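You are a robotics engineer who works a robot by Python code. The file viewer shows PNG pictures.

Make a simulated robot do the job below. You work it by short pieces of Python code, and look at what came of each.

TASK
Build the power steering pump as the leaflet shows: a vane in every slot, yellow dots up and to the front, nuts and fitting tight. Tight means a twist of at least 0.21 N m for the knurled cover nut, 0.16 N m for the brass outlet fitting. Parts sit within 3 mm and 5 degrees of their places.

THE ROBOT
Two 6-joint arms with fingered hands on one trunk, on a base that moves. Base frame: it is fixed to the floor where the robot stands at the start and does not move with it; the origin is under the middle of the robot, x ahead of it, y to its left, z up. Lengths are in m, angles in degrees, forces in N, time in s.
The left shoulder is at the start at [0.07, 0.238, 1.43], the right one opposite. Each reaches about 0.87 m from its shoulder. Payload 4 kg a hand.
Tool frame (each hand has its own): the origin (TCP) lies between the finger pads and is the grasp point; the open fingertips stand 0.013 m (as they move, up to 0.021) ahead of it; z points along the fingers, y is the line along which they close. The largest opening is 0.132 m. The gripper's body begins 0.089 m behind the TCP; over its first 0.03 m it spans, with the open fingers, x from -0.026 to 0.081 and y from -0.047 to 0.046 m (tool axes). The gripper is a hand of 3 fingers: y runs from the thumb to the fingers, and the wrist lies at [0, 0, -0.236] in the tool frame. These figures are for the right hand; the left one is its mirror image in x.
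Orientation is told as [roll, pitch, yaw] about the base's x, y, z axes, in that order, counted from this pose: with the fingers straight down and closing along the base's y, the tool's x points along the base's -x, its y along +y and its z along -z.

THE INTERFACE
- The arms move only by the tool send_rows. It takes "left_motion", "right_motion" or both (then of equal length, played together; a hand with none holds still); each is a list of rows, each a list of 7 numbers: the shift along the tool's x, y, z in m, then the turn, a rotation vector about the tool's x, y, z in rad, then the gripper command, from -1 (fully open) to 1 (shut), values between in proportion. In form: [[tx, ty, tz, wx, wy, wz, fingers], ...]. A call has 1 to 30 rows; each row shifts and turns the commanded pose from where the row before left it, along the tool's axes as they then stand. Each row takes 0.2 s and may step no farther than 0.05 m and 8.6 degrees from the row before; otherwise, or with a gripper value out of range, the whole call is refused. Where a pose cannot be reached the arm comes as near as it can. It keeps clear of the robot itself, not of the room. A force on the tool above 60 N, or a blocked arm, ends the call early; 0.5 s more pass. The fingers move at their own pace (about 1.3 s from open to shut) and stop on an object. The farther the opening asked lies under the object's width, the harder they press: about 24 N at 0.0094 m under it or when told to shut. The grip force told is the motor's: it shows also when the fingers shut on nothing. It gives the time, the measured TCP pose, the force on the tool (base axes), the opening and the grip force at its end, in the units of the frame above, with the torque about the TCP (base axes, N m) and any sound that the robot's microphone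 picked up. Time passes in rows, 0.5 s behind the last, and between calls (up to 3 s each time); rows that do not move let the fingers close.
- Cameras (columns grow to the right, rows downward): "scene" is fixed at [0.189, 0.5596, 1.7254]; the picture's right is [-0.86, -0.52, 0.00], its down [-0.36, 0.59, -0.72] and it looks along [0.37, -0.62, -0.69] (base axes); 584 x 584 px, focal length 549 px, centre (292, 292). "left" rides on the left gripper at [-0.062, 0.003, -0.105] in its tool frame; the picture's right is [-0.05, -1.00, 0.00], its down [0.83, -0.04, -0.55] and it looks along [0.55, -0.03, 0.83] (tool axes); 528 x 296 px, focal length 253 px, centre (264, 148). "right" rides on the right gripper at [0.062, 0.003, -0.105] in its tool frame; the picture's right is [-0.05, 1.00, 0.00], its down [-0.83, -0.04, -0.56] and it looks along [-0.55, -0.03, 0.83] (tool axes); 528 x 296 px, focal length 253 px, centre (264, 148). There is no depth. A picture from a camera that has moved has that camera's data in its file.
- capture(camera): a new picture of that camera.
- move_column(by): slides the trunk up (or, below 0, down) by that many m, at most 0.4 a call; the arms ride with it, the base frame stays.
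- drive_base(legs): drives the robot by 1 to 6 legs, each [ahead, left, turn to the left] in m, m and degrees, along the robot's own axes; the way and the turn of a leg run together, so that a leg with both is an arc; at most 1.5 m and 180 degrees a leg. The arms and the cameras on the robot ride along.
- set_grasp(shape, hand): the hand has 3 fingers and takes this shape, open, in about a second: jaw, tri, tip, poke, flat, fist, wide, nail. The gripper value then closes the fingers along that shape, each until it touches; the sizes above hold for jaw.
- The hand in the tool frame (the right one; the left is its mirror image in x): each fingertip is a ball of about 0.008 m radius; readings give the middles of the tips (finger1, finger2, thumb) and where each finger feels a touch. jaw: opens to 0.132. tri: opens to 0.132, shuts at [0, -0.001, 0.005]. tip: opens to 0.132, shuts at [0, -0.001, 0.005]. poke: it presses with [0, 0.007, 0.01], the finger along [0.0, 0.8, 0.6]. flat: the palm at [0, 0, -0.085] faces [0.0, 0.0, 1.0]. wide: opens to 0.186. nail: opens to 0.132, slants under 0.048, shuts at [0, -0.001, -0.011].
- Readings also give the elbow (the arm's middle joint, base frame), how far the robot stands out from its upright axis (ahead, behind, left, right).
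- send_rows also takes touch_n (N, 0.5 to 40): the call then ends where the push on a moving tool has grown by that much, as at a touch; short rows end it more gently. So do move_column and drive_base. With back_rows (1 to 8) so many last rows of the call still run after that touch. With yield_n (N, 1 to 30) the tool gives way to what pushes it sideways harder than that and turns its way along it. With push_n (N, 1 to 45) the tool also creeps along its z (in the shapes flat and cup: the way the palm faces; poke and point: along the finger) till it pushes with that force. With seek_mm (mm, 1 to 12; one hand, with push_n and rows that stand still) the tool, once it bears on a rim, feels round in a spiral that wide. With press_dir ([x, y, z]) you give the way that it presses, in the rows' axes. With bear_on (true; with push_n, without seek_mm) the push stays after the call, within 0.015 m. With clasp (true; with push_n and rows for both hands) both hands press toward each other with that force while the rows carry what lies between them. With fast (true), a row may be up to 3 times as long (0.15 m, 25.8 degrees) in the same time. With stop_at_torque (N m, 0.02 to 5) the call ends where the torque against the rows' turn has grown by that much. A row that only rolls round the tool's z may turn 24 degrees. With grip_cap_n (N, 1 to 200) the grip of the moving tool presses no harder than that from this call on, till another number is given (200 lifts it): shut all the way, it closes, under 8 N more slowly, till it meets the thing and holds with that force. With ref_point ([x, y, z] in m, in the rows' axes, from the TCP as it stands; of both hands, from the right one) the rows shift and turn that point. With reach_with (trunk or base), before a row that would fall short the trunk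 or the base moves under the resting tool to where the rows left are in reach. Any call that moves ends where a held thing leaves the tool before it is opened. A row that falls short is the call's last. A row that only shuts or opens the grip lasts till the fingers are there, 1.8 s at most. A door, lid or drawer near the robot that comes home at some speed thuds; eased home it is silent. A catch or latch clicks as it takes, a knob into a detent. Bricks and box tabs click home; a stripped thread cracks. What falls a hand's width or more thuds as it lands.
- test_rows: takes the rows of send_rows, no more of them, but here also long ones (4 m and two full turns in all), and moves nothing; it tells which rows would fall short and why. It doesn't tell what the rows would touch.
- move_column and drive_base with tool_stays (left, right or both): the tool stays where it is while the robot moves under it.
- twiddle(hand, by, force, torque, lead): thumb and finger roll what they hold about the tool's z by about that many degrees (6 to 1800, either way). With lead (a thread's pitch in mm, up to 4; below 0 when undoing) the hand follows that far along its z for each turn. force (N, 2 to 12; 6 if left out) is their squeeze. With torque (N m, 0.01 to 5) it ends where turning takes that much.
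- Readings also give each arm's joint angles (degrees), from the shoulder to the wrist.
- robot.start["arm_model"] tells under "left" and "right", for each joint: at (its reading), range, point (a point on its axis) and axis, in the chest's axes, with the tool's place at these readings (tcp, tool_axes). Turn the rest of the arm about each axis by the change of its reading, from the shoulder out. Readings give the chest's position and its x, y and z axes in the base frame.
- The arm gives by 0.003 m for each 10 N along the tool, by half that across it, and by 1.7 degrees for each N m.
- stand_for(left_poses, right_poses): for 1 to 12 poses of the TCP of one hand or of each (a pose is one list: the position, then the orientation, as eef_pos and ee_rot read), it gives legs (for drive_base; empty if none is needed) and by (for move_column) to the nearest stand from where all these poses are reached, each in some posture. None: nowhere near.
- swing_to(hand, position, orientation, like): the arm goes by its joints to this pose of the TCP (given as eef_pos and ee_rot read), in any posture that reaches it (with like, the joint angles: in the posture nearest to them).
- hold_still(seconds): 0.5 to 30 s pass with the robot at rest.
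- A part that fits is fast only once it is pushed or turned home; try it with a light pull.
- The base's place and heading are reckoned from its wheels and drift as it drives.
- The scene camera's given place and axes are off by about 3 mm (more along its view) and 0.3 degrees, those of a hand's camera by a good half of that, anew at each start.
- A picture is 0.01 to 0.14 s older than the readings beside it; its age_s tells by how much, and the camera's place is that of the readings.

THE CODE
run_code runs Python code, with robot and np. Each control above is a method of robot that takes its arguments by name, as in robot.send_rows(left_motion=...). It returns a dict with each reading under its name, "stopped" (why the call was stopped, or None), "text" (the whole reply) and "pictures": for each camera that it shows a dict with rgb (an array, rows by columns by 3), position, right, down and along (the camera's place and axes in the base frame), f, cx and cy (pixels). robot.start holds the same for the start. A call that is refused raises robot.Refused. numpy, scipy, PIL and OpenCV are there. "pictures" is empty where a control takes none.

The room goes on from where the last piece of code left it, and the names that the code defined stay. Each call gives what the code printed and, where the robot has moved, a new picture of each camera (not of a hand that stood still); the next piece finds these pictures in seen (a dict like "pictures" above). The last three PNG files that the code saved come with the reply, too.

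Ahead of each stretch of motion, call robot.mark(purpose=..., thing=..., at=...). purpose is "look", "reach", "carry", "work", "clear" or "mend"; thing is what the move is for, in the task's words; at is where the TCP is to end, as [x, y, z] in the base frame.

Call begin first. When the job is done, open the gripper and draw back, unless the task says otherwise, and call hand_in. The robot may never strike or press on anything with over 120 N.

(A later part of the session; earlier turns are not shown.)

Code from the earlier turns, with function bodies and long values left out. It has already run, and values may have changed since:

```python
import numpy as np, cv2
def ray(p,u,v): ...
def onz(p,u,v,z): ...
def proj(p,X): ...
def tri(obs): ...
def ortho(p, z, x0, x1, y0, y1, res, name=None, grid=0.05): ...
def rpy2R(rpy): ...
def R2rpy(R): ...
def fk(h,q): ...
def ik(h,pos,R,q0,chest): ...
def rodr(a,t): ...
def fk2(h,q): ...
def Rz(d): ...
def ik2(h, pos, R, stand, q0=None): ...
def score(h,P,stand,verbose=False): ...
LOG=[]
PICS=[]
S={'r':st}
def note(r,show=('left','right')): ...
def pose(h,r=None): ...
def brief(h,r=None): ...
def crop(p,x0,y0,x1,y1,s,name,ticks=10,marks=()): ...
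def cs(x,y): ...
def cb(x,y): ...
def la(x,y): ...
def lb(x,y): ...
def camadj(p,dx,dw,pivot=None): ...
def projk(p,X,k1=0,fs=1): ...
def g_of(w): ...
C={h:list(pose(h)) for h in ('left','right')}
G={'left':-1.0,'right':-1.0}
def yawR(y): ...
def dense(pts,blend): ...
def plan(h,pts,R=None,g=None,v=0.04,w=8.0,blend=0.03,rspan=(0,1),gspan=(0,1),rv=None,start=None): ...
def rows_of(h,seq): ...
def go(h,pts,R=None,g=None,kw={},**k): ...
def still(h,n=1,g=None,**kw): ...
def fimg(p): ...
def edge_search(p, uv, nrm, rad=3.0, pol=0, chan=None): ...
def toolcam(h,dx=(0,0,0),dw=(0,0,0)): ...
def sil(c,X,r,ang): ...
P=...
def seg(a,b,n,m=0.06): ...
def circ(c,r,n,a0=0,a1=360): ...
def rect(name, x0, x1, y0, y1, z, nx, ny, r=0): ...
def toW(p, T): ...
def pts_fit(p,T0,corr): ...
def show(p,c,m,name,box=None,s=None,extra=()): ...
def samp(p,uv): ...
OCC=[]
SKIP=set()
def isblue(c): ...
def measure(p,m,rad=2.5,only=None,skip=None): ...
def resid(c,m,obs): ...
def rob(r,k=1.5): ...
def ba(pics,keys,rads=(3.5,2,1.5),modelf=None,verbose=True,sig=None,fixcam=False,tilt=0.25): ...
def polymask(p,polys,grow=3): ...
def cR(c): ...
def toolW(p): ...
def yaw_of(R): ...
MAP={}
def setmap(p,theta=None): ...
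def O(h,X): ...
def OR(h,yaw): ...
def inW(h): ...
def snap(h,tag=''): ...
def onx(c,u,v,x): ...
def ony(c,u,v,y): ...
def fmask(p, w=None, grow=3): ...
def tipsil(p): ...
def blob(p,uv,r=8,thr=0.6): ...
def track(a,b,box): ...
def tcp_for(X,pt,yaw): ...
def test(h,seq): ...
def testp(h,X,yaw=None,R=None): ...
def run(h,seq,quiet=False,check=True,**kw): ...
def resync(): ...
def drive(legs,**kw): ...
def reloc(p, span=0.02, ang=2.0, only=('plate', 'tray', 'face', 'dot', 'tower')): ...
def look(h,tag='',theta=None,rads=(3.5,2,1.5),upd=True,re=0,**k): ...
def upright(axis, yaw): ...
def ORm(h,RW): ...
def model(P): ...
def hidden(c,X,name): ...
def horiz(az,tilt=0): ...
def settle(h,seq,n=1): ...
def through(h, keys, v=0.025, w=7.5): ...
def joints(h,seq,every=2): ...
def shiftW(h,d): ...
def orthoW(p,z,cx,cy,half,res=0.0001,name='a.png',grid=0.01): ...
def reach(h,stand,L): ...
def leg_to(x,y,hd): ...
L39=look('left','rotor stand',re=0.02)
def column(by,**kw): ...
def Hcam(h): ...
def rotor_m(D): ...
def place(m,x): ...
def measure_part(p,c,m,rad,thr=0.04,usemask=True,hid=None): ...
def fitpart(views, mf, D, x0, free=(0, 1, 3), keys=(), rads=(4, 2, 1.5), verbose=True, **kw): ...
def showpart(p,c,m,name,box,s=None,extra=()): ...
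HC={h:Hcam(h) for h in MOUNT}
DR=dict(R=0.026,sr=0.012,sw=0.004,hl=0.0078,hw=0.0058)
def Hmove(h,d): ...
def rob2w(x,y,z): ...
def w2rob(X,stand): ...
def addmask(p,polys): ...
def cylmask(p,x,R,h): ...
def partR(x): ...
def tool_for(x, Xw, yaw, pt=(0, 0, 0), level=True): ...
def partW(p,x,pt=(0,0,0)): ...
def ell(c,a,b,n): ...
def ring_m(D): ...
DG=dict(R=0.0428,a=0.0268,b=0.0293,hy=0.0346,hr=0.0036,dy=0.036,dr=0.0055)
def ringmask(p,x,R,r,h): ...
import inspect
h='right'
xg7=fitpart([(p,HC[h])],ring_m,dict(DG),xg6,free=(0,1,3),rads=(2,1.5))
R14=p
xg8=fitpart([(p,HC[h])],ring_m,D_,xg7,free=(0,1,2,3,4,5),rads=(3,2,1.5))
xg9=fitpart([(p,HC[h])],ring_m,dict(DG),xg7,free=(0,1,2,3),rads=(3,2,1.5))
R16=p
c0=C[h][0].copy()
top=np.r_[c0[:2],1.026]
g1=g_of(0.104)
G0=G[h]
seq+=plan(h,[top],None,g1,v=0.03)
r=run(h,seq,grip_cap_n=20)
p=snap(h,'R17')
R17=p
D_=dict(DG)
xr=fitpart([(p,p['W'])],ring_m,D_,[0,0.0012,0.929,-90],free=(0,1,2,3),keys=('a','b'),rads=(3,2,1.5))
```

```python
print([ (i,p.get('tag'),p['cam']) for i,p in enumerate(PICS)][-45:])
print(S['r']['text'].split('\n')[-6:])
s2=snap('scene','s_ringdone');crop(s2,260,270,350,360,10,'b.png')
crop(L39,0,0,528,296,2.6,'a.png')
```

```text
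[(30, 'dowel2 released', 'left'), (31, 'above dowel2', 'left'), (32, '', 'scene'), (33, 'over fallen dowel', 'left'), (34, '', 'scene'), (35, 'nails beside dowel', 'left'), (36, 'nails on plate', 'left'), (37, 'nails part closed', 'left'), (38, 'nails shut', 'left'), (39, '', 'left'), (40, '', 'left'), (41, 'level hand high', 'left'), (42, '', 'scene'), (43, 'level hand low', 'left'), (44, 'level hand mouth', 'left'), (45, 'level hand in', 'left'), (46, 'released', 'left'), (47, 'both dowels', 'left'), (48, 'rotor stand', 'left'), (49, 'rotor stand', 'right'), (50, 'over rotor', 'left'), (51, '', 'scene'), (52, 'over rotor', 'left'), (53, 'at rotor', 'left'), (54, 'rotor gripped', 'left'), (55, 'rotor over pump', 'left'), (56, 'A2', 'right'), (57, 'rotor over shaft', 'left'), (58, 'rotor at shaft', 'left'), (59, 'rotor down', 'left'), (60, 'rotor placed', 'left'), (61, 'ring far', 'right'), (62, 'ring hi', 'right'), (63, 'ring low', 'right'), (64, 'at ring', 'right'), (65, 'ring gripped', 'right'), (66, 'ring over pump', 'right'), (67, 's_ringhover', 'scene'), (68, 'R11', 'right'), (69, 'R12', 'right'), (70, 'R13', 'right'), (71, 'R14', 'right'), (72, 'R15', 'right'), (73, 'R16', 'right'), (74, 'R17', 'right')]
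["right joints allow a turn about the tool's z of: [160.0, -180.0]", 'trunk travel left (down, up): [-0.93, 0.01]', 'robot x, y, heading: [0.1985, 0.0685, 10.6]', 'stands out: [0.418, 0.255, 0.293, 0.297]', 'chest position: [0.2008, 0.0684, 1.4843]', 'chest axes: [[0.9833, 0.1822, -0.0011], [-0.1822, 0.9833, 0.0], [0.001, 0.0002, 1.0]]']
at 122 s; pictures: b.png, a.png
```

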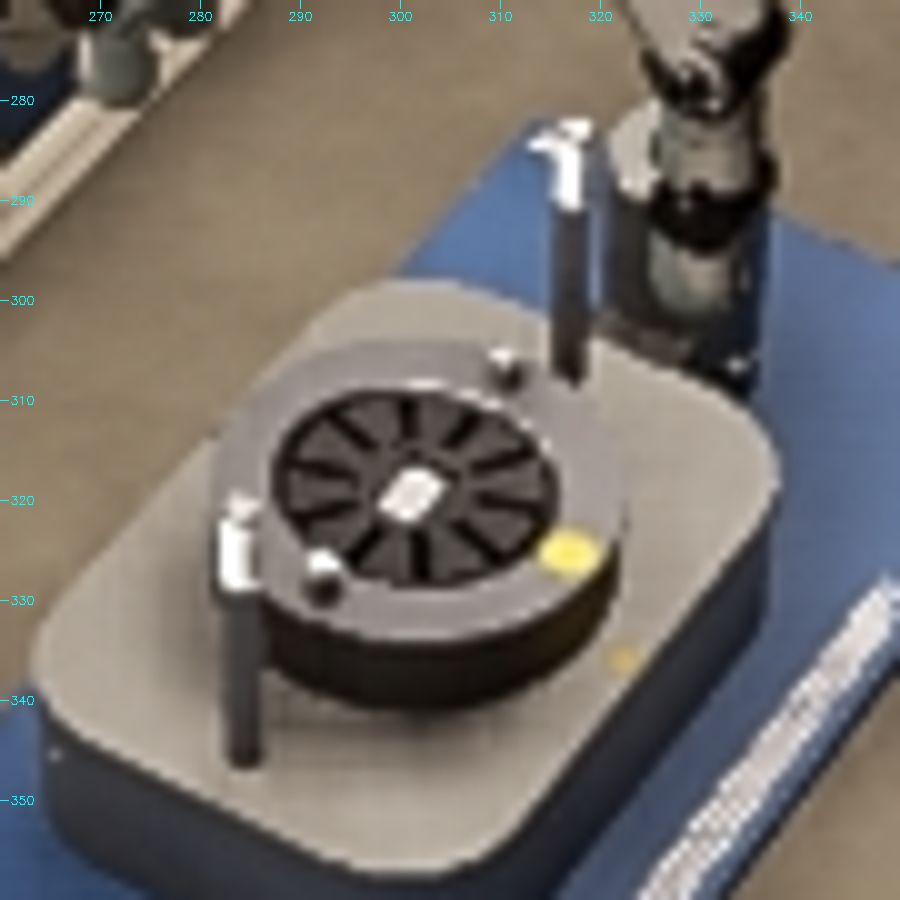

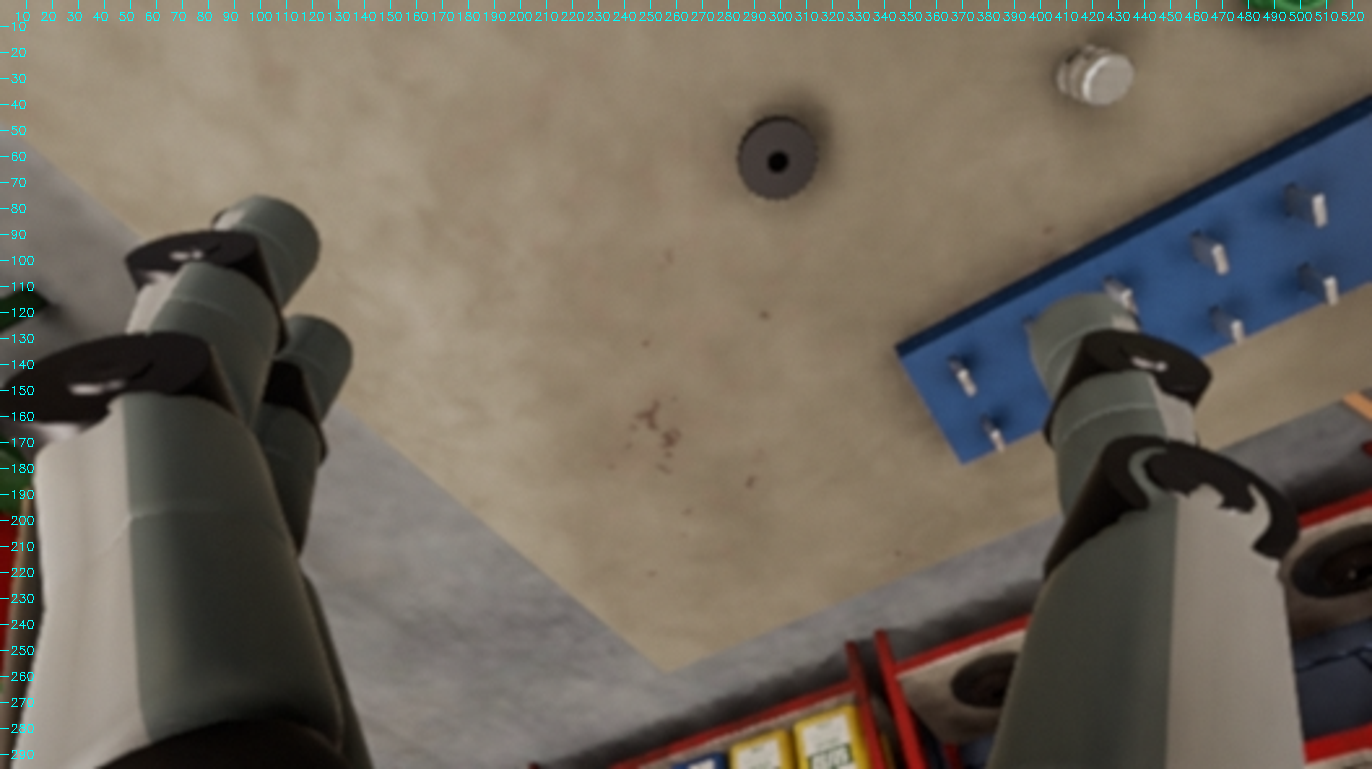

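```python
q16=dict(R16);fmask(q16)
D_=dict(DG);D_.update(a=0.027,b=0.0299)
def ring_m2(D):
    m=ring_m(D);m.pop('h1');m.pop('h2');return m
xr=fitpart([(R17,R17['W']),(q16,R16['W'])],ring_m2,D_,[0,0.0012,0.929,-90],free=(0,1,2,3),keys=('a','b','R','dy','dr'),rads=(3,2,1.5))
DG2=dict(D_);XRING=xr
D2=dict(DR)
xo=fitpart([(R17,R17['W']),(q16,R16['W'])],rotor_m,D2,[0,0.0012,0.9275,90],free=(0,1,2,3),keys=('sr','sw'),rads=(3,2,1.5))
# shaft top
for pp,uv in((R17,(260.5,72)),(R16,(257.5,134))): print(blob(pp,uv,16))
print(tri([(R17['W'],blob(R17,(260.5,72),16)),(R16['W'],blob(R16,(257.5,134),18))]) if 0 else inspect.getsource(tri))
def O2(X): return Rz(-1.4)@np.array(X,float)+[0.5756,-0.112,0]
for st in [(0.16,-0.34,-4,1.483),(0.17,-0.35,-2,1.483),(0.18,-0.31,-8,1.483),(0.15,-0.33,-4,1.45),(0.16,-0.34,-4,1.42)]:
    print(st)
    for n,X,yaw in [('v far',(-0.07,0.359,0.888),0),('v far hi',(-0.07,0.359,0.96),0),('pumpR',(0,-0.02,0.944),-90),('pumpR hi',(0.011,-0.016,1.0),-54),('pump 54',(0.011,0.016,1.0),54),('stud',(0,0.06,1.01),0)]:
        q,e,mg,pts=ik2('left',O2(X),yawR(yaw-1.4),st);print('   ',n,q.round(0),round(e,1),(Rz(-st[2])@(O2(X)-[st[0],st[1],0])).round(3))
```

```text
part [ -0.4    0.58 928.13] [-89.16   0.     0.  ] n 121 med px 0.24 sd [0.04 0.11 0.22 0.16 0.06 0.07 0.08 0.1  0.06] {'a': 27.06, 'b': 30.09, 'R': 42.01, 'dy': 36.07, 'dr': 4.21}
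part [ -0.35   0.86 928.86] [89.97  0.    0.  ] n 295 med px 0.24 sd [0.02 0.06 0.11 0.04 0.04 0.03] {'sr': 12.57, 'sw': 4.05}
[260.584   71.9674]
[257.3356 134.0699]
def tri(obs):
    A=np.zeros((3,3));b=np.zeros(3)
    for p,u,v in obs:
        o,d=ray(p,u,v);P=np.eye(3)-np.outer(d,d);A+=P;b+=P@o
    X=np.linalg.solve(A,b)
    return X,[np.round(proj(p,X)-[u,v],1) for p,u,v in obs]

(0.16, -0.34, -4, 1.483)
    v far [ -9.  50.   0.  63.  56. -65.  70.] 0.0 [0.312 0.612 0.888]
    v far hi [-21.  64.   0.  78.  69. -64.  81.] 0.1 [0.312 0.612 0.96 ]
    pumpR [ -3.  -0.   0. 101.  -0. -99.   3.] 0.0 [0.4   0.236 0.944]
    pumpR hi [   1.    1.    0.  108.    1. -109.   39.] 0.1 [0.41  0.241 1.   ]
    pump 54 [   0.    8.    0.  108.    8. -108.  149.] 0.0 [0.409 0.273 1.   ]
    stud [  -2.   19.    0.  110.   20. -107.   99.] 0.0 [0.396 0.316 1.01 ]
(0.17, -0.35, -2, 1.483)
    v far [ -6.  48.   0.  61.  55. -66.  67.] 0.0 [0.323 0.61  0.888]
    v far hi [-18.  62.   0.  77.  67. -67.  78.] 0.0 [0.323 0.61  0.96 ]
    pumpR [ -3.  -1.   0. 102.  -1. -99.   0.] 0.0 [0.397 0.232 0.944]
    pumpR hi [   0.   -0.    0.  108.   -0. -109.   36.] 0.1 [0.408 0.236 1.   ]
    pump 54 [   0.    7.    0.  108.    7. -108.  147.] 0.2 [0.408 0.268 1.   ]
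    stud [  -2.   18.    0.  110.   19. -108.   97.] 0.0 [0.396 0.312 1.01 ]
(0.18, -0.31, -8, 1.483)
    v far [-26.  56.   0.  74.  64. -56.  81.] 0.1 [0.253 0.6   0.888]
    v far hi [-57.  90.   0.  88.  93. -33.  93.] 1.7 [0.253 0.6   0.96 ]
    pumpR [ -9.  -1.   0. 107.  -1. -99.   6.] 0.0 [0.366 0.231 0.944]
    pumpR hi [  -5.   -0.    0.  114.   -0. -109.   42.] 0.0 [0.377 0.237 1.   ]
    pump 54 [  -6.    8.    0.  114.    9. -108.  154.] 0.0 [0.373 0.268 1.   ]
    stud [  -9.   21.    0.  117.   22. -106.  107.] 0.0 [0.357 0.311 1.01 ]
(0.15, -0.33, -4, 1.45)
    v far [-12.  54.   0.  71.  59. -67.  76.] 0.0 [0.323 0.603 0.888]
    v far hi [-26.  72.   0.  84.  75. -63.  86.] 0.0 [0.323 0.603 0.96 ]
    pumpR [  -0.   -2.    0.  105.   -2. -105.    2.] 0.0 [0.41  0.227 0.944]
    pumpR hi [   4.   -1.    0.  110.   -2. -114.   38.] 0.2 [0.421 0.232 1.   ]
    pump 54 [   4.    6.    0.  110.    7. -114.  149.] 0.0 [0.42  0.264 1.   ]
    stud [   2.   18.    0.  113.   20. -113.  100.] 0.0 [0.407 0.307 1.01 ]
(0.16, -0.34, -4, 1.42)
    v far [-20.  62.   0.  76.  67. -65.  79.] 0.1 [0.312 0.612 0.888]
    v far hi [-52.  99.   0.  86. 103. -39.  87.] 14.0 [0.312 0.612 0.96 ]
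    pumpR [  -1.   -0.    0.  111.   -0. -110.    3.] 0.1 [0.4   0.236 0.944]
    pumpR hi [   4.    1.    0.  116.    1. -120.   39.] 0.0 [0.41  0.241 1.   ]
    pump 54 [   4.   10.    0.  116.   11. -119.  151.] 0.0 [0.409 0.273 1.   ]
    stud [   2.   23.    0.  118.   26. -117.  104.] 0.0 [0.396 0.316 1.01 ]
at 122 s; pictures: none, as the robot has not moved
```

```python
OCC[:]=[o for o in OCC if o[0]!='ring']+[('ring',0,0.0012,0.042,0.9,0.9281)]
SV=(0.14,-0.345,0.0)
lg=leg_to(*SV);print(lg)
robot.mark(purpose='reach',thing='vanes',at=[0.475,-0.105,1.026])
r=drive([lg])
MAP['left']=(-1.4,np.array([0.5756,-0.112,0.0]))
h='left'
p=look(h,'V0',re=0.02);V0=p
show(p,p['W'],model(P),'a.png')
```

```text
[-0.09658281224735048, -0.40690853437980856, -10.6]
base [0.1409, -0.346, -1.1] chest [0.1402, -0.3413, 1.4839] stop None
t 124.4 left [ 0.4741 -0.1131  1.0244] [0.1, -0.1, -82.7] F [-1.5, -0.4, 0.5] T [-0.01, 0.0, -0.01] w 0.0656 g 0.0 stop: None
t 124.4 right [ 0.4742 -0.591   1.0274] [0.4, 0.1, -103.1] F [-0.1, 0.9, 0.2] T [-0.03, 0.01, -0.06] w 0.1044 g 0.1 stop: None
reloc [ 5.9495 -0.003   0.004   1.    ]
V0 n 126 med px 0.15 pos [ -92.59  -56.73 1127.88] d [ 0.2  0.8 -2.4] rot [ 0.28 -0.19 -0.13] sd [0.37 0.23 0.32]
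tool in W [-104.73    1.52 1022.21] [  0.34   0.14 -80.43] map -2.27 [ 578.68 -118.77    2.19]
at 124 s; pictures: scene, right, left, a.png
```

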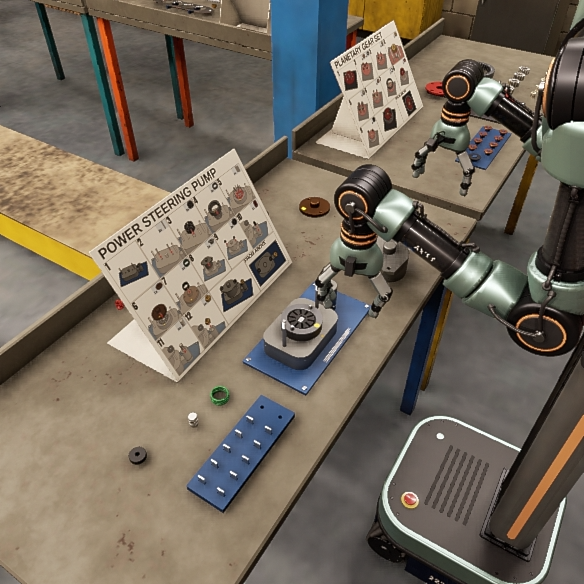

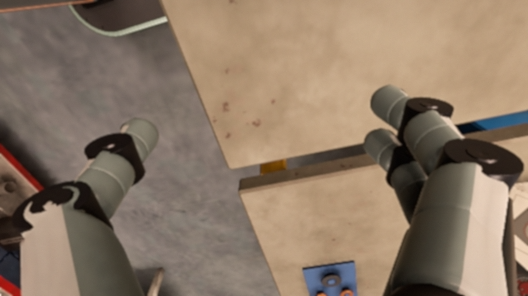

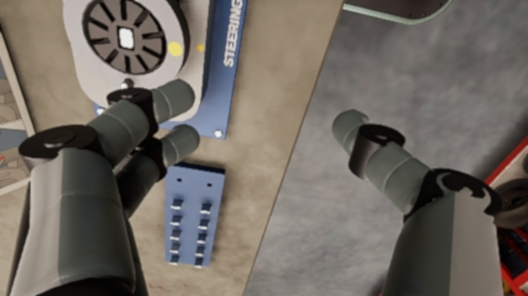

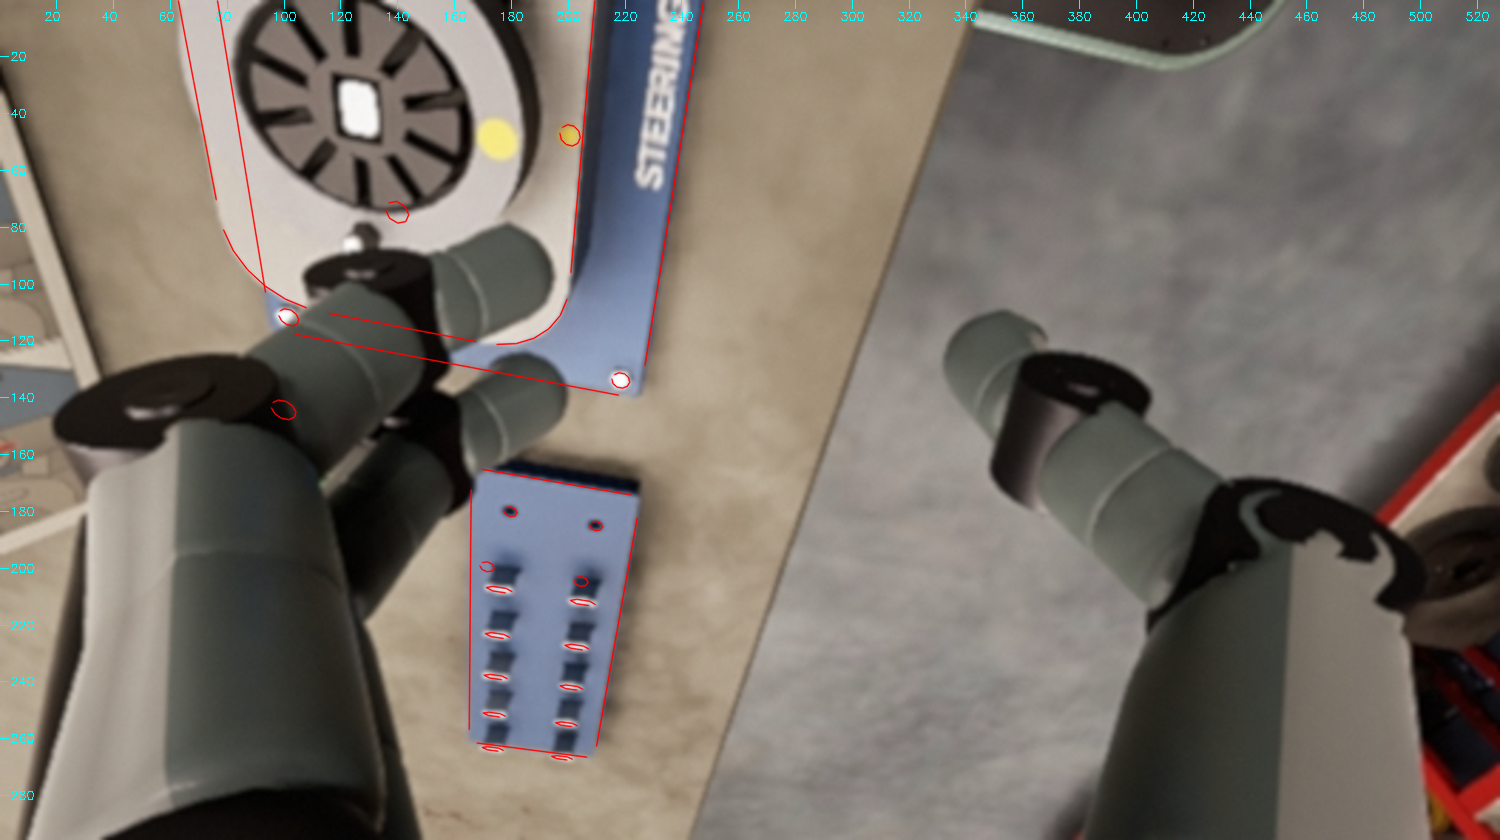

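```python
def VP(k): return np.array([P['vx0'] if k[0]=='N' else P['vx1'],P['vy0']+0.034*int(k[1]),P['vz']])
X=VP('F0');hov=np.r_[X[:2],0.906]
robot.mark(purpose='reach',thing='vane',at=[float(v) for v in O(h,np.r_[X[:2],0.8883])])
seq=plan(h,[O(h,[-0.05,0.19,1.0]),O(h,hov+[0,0,0.03]),O(h,hov)],OR(h,0),g_of(0.014),v=0.035,rspan=(0,.8),gspan=(0,.7))
r=run(h,settle(h,seq,1))
print(r['left_fingertips'])
p=look(h,'V1',theta=None);V1=p
show(p,p['W'],model(P),'a.png',(120,20,420,260),extra=tipsil(p))
```

```text
t 127.9 left [0.5569 0.1059 0.9087] [0.0, -0.2, -2.2] F [0.0, -0.2, 0.5] T [0.0, -0.05, -0.02] w 0.0136 g 0.0 stop: None
   meas-cmd mm [-0.7  0.4  0.5] deg [-0.01 -0.2   0.07] q [0.3, 32.7, 0.0, 80.1, 33.0, -81.7, 83.5]
[[-0.0119, 0.0154, 0.0051], [0.0115, 0.016, 0.0051], [0.0, -0.0158, 0.0044]]
V1 n 83 med px 0.12 pos [  27.74  224.67 1012.25] d [-1.1 -1.6  0.2] rot [-0.17  0.4  -0.  ] sd [0.22 0.17 0.12]
tool in W [-31.82 221.38 906.67] [-0.17  0.2   0.07] map -2.34 [ 580.36 -116.95    1.52]
at 128 s; pictures: scene, left, a.png
```

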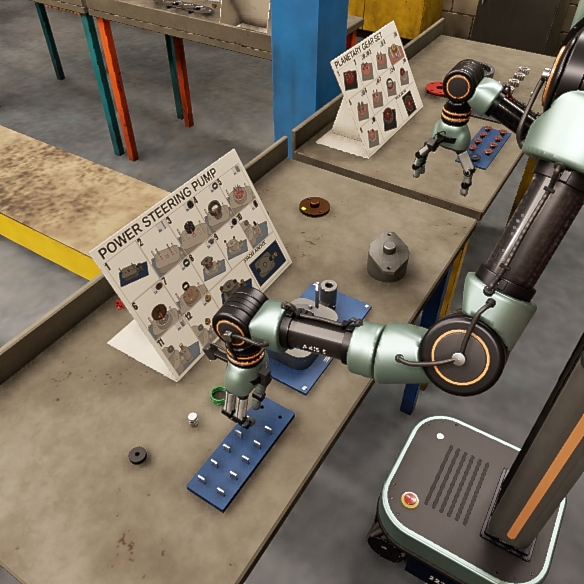

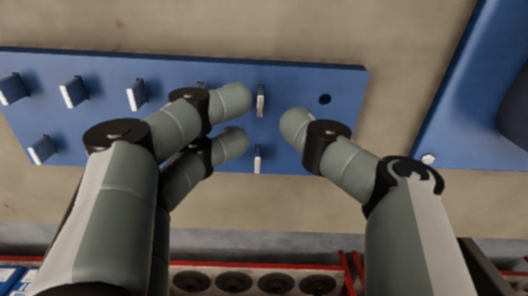

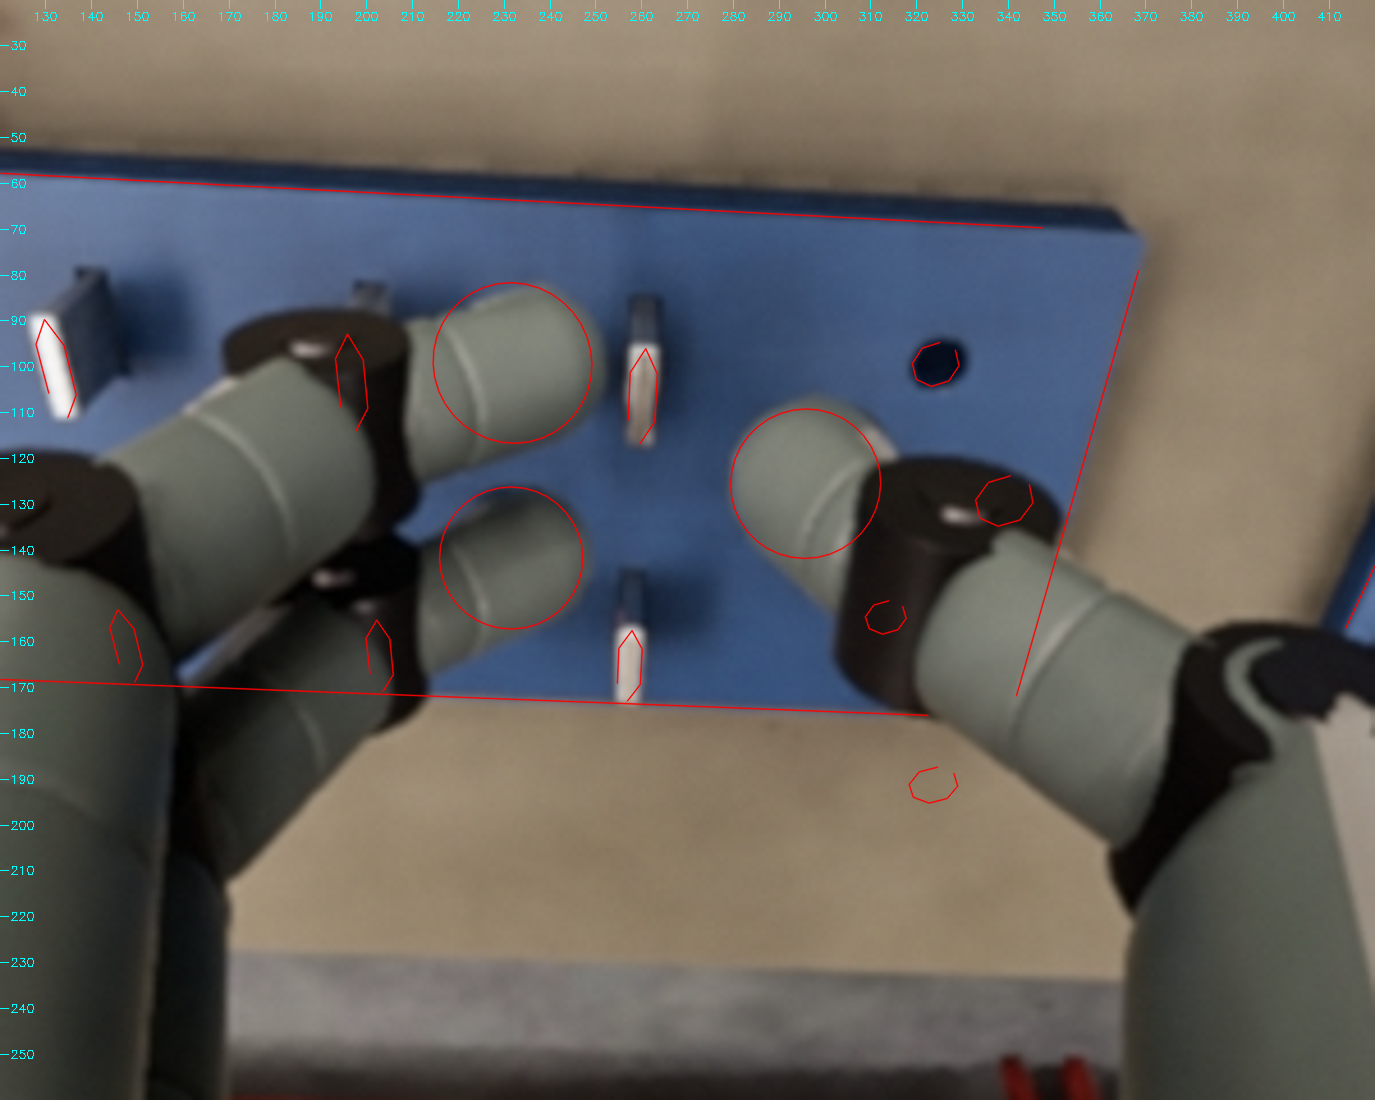

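```python
gp=np.r_[X[0],X[1]-0.0008,0.8883]
seq=[(O(h,np.r_[gp[:2],z]),OR(h,0),G[h]) for z in (0.902,0.896,0.891,0.8883,0.8883)]
r=run(h,seq,touch_n=3)
p=look(h,'V2',upd=False);V2=p;print(toolW(p)[0]*1000)
if np.abs(toolW(p)[0]-gp).max()<0.0012 and not r['stopped']:
    r=still(h,1,1.0,grip_cap_n=5)
    print(r['left_fingertips'],r.get('left_touch'))
    p=look(h,'V3',upd=False);V3=p;print(toolW(p)[0]*1000)
show(p,p['W'],model(P),'a.png',(180,60,350,200),extra=tipsil(p))
```

```text
t 129.1 left [0.5591 0.1055 0.891 ] [0.0, -0.1, -2.2] F [0.4, 0.1, -0.3] T [-0.02, 0.03, 0.03] w 0.0136 g 0.1 stop: None
   meas-cmd mm [-0.4 -1.1  1.2] deg [-0.   -0.1   0.14] q [1.9, 30.8, 0.0, 75.9, 31.3, -79.5, 81.6]
V2 n 68 med px 0.15 pos [ 30.77 224.76 995.27] d [ 1.7 -0.8  1.1] rot [-0.19  0.4  -0.09] sd [0.19 0.18 0.14]
[-28.9723 221.4633 889.7912]
at 129 s; pictures: scene, left, a.png
```

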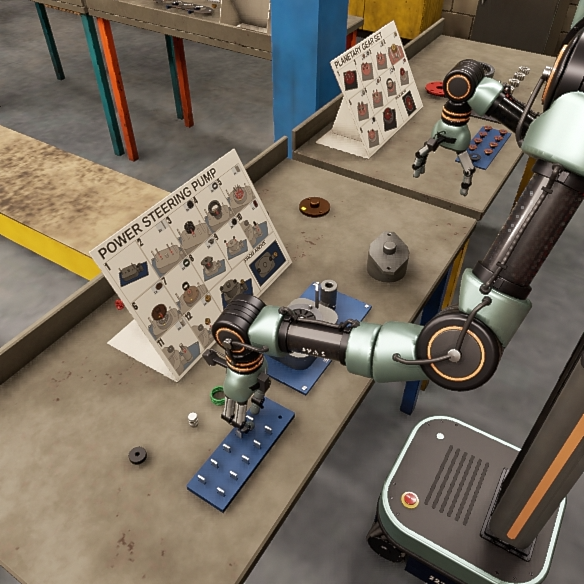

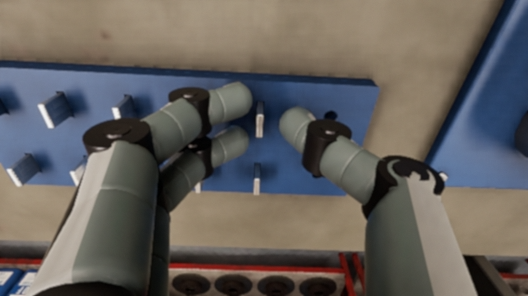

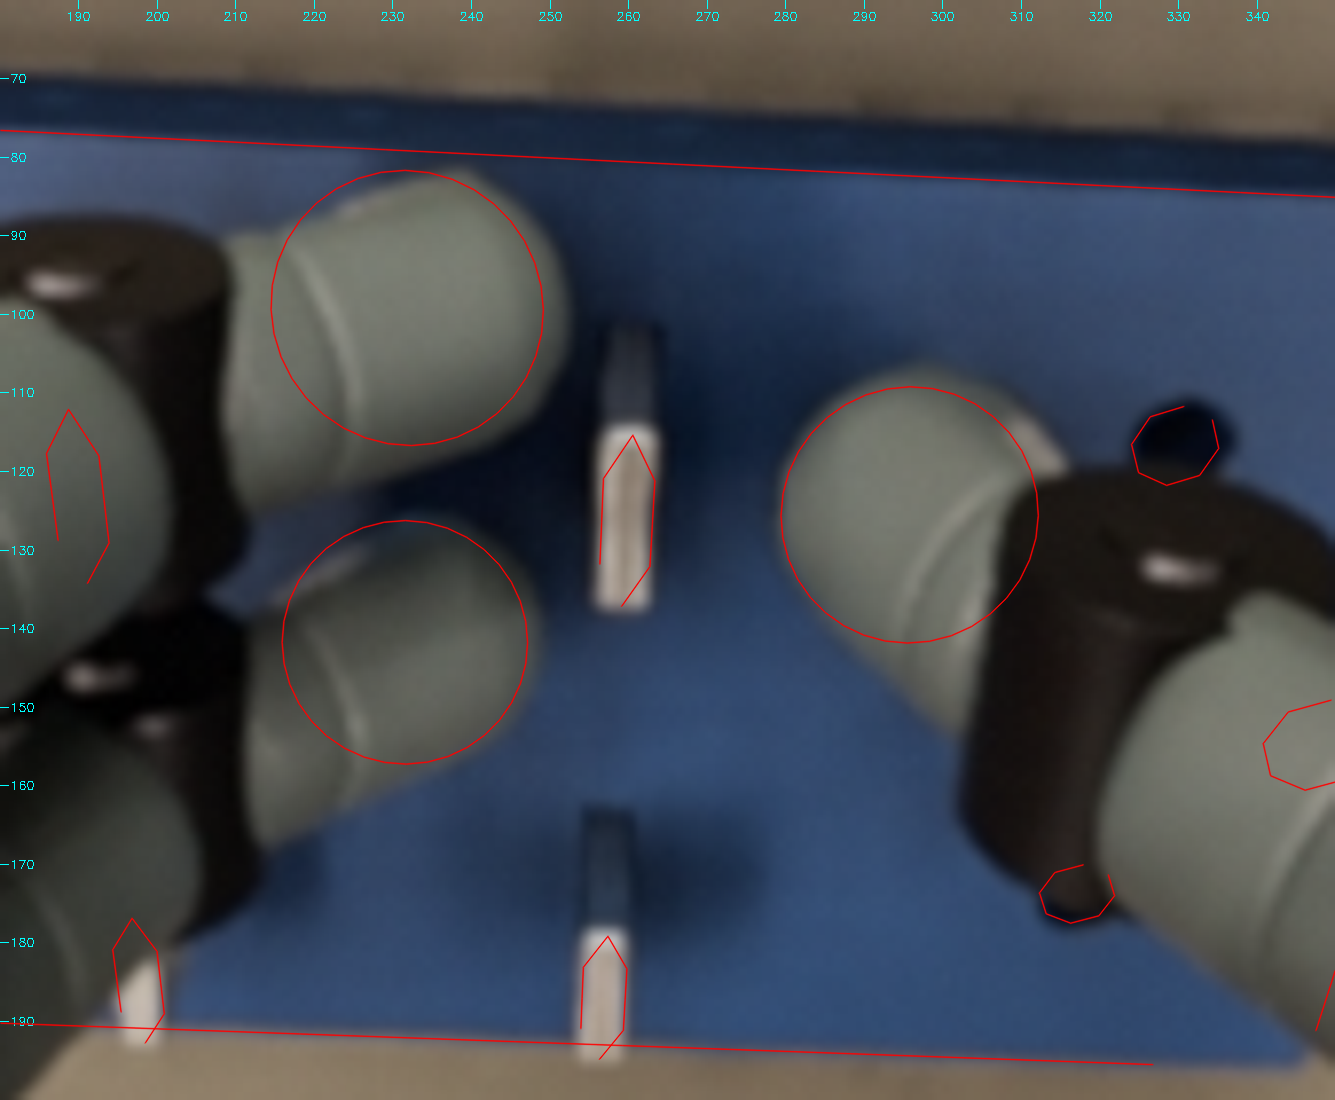

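```python
d=gp-toolW(p)[0];c1=shiftW(h,d)
r=run(h,[(c1,C[h][1],G[h]),(c1,C[h][1],1.0)],grip_cap_n=5)
print(r['left_fingertips'],r.get('left_touch'))
p=look(h,'V3',upd=False);V3=p;print(toolW(p)[0]*1000)
show(p,p['W'],model(P),'a.png',(180,60,350,200),extra=tipsil(p))
```

```text
t 130.6 left [0.5586 0.107  0.8899] [0.0, -0.2, -2.2] F [-0.2, 1.0, 0.5] T [0.01, 0.0, -0.06] w 0.0 g 3.2 stop: None
   meas-cmd mm [ 0.  -0.7  1.6] deg [-0.01 -0.2   0.14] q [1.9, 30.8, 0.0, 75.6, 31.3, -79.2, 81.4]
[[-0.0116, 0.0059, 0.0049], [0.012, 0.0084, 0.0064], [0.0003, -0.007, 0.0037]] [[-0.005, 0.0041, 0.0049], [0.008, 0.0023, 0.0052], [0.0005, 0.0007, 0.0044]]
V3 n 70 med px 0.14 pos [ 30.37 225.32 993.86] d [ 2.5 -1.3  1. ] rot [-0.14  0.43 -0.15] sd [0.16 0.17 0.11]
[-29.256  222.1598 888.3119]
at 131 s; pictures: scene, left, a.png
```

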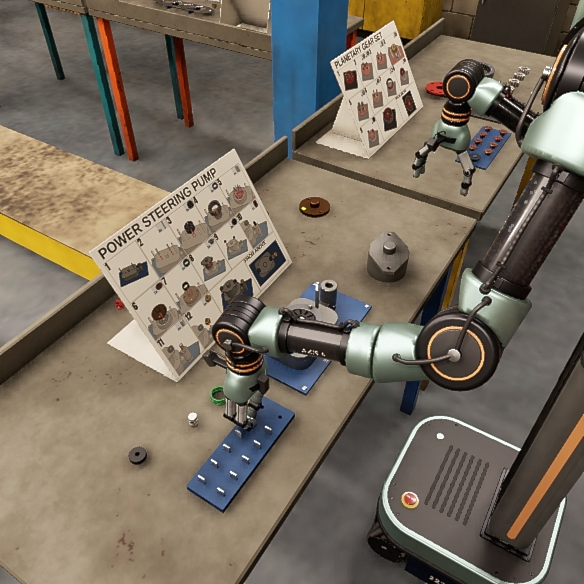

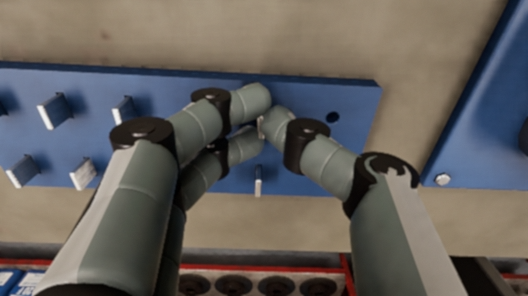

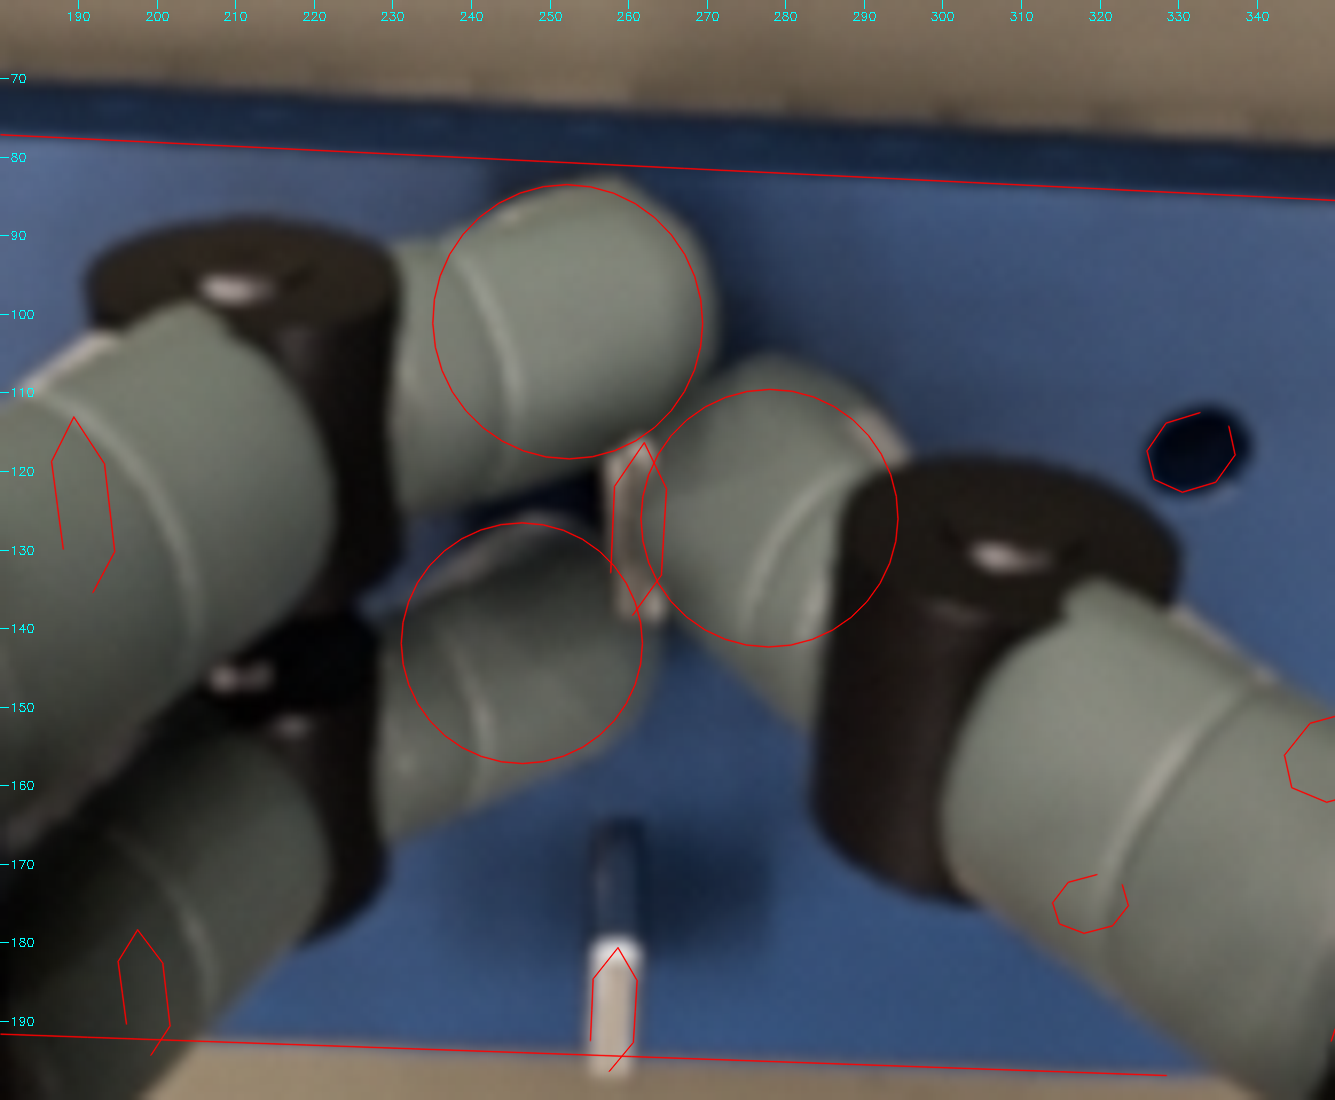

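```python
SKIP.add('vaneF0')
robot.mark(purpose='carry',thing='vane',at=[float(v) for v in O(h,[0.0185,0.007,0.945])])
c0=C[h][0].copy()
r=run(h,[(c0+[0,0,z],C[h][1],1.0) for z in (0.003,0.008,0.016,0.026,0.034)])
print(r['left_fingertips'],r.get('left_touch'))
p=look(h,'V4',upd=False);V4=p;print(toolW(p)[0]*1000)
show(p,p['W'],model(P),'a.png',(200,60,330,170),extra=tipsil(p))
s_=snap('scene');crop(s_,205,385,275,455,14,'b.png')
```

```text
t 131.8 left [0.5582 0.1066 0.9245] [0.0, -0.2, -2.2] F [-0.1, -0.5, 1.2] T [0.01, -0.01, -0.02] w 0.0 g 2.7 stop: None
   meas-cmd mm [-0.4 -1.1  2.2] deg [-0.01 -0.2   0.14] q [0.0, 34.1, 0.0, 82.8, 34.2, -83.7, 84.9]
[[-0.0122, 0.0051, 0.0048], [0.0126, 0.0063, 0.0053], [0.0003, -0.0047, 0.0035]] [None, [0.0079, 0.0019, 0.0052], [0.0029, -0.0003, 0.005]]
V4 n 97 med px 0.10 pos [  29.57  225.06 1028.4 ] d [ 1.7 -1.5  1.6] rot [-0.05  0.21 -0.11] sd [0.27 0.19 0.13]
[-29.6338 222.0351 922.6117]
at 132 s; pictures: scene, left, a.png, b.png
```

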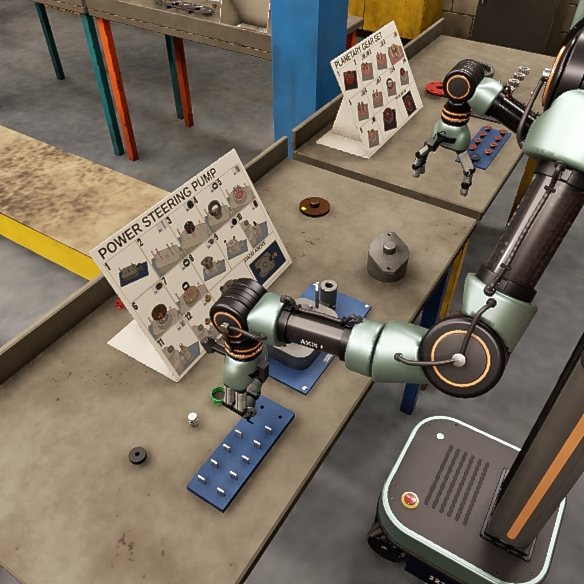

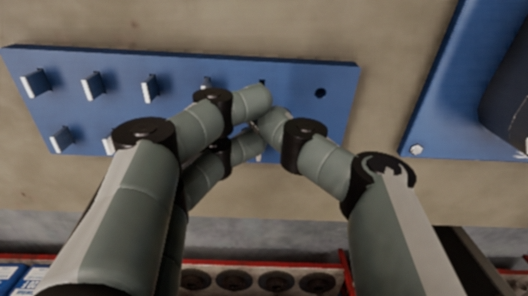

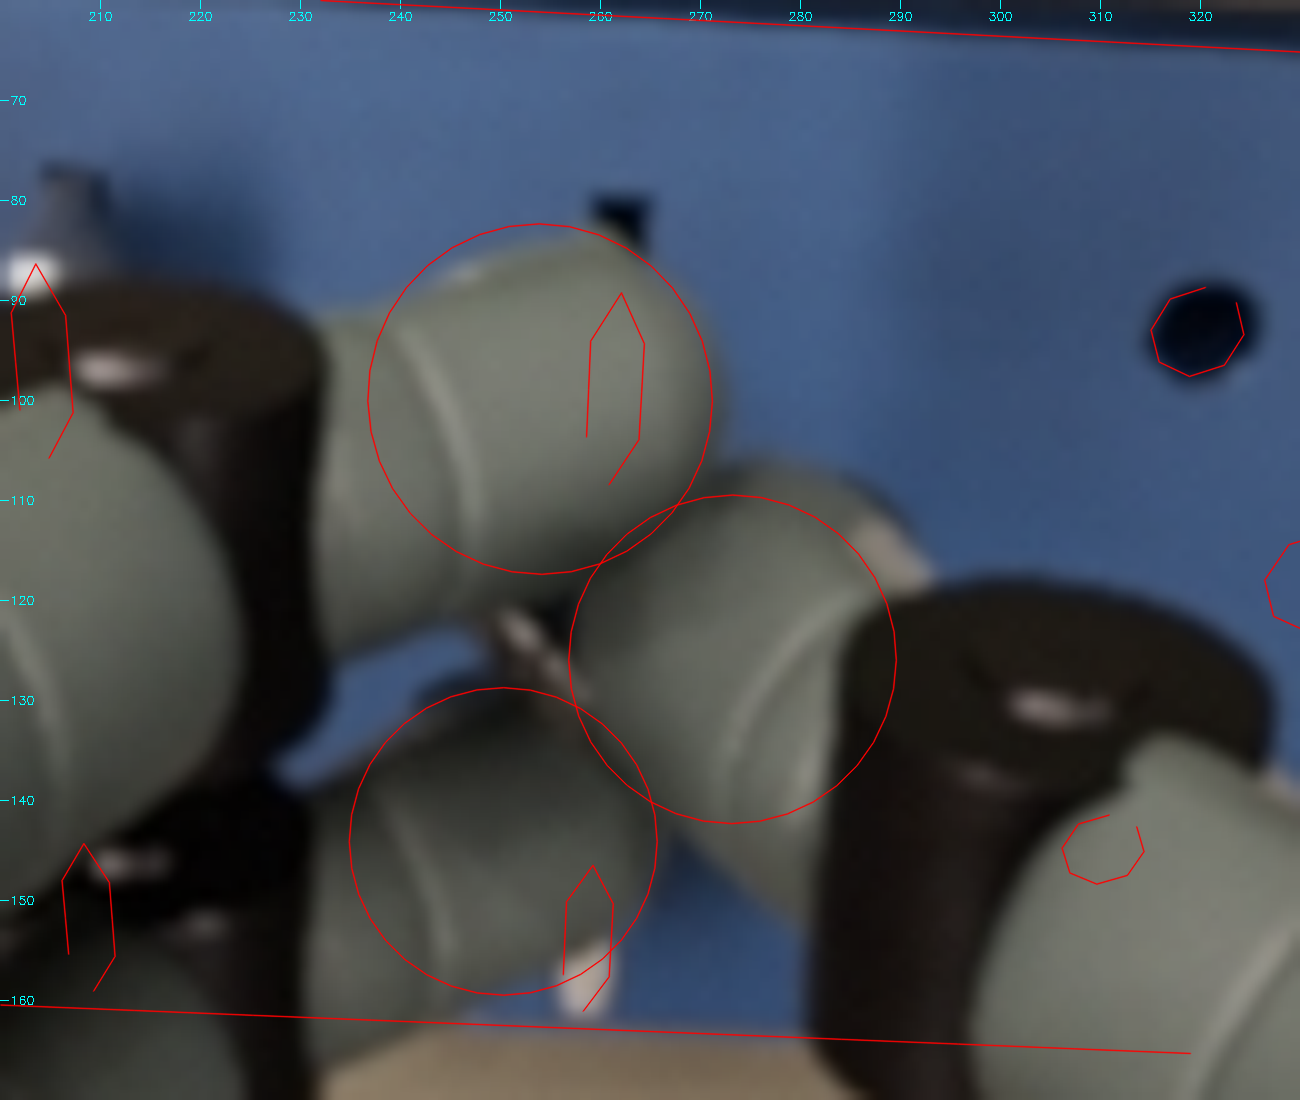

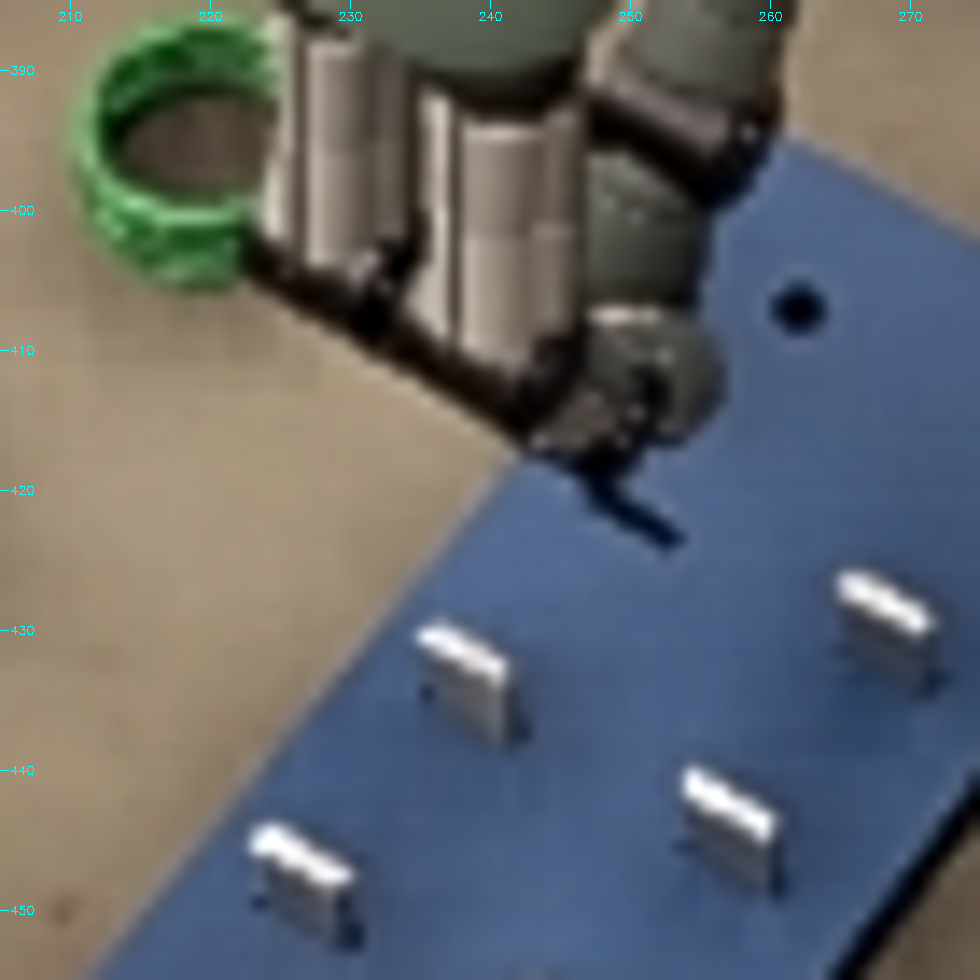

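```python
rr=robot.capture(camera='left');print([k for k in rr.keys()]);print(rr['text'][:1500])
ims=[robot.capture(camera='left')['pictures']['left']['rgb'].astype(float) for i in range(6)]
print([np.abs(a-ims[0]).mean().round(2) for a in ims])
av=np.mean(ims,0)
def bright(im,g=0.55,k=1.0): return np.clip((im/255*k)**g*255,0,255)
crop(bright(av,0.5,1.5),235,100,290,150,22,'a.png',ticks=5)
crop(bright(V3['rgb'].astype(float),0.5,1.5),235,100,290,150,22,'b.png',ticks=5)
```

```text
['stopped', 'text', 'taken', 'pictures']
taken
[np.float64(0.0), np.float64(2.97), np.float64(14.8), np.float64(8.67), np.float64(3.34), np.float64(13.03)]
at 132 s; pictures: a.png, b.png
```

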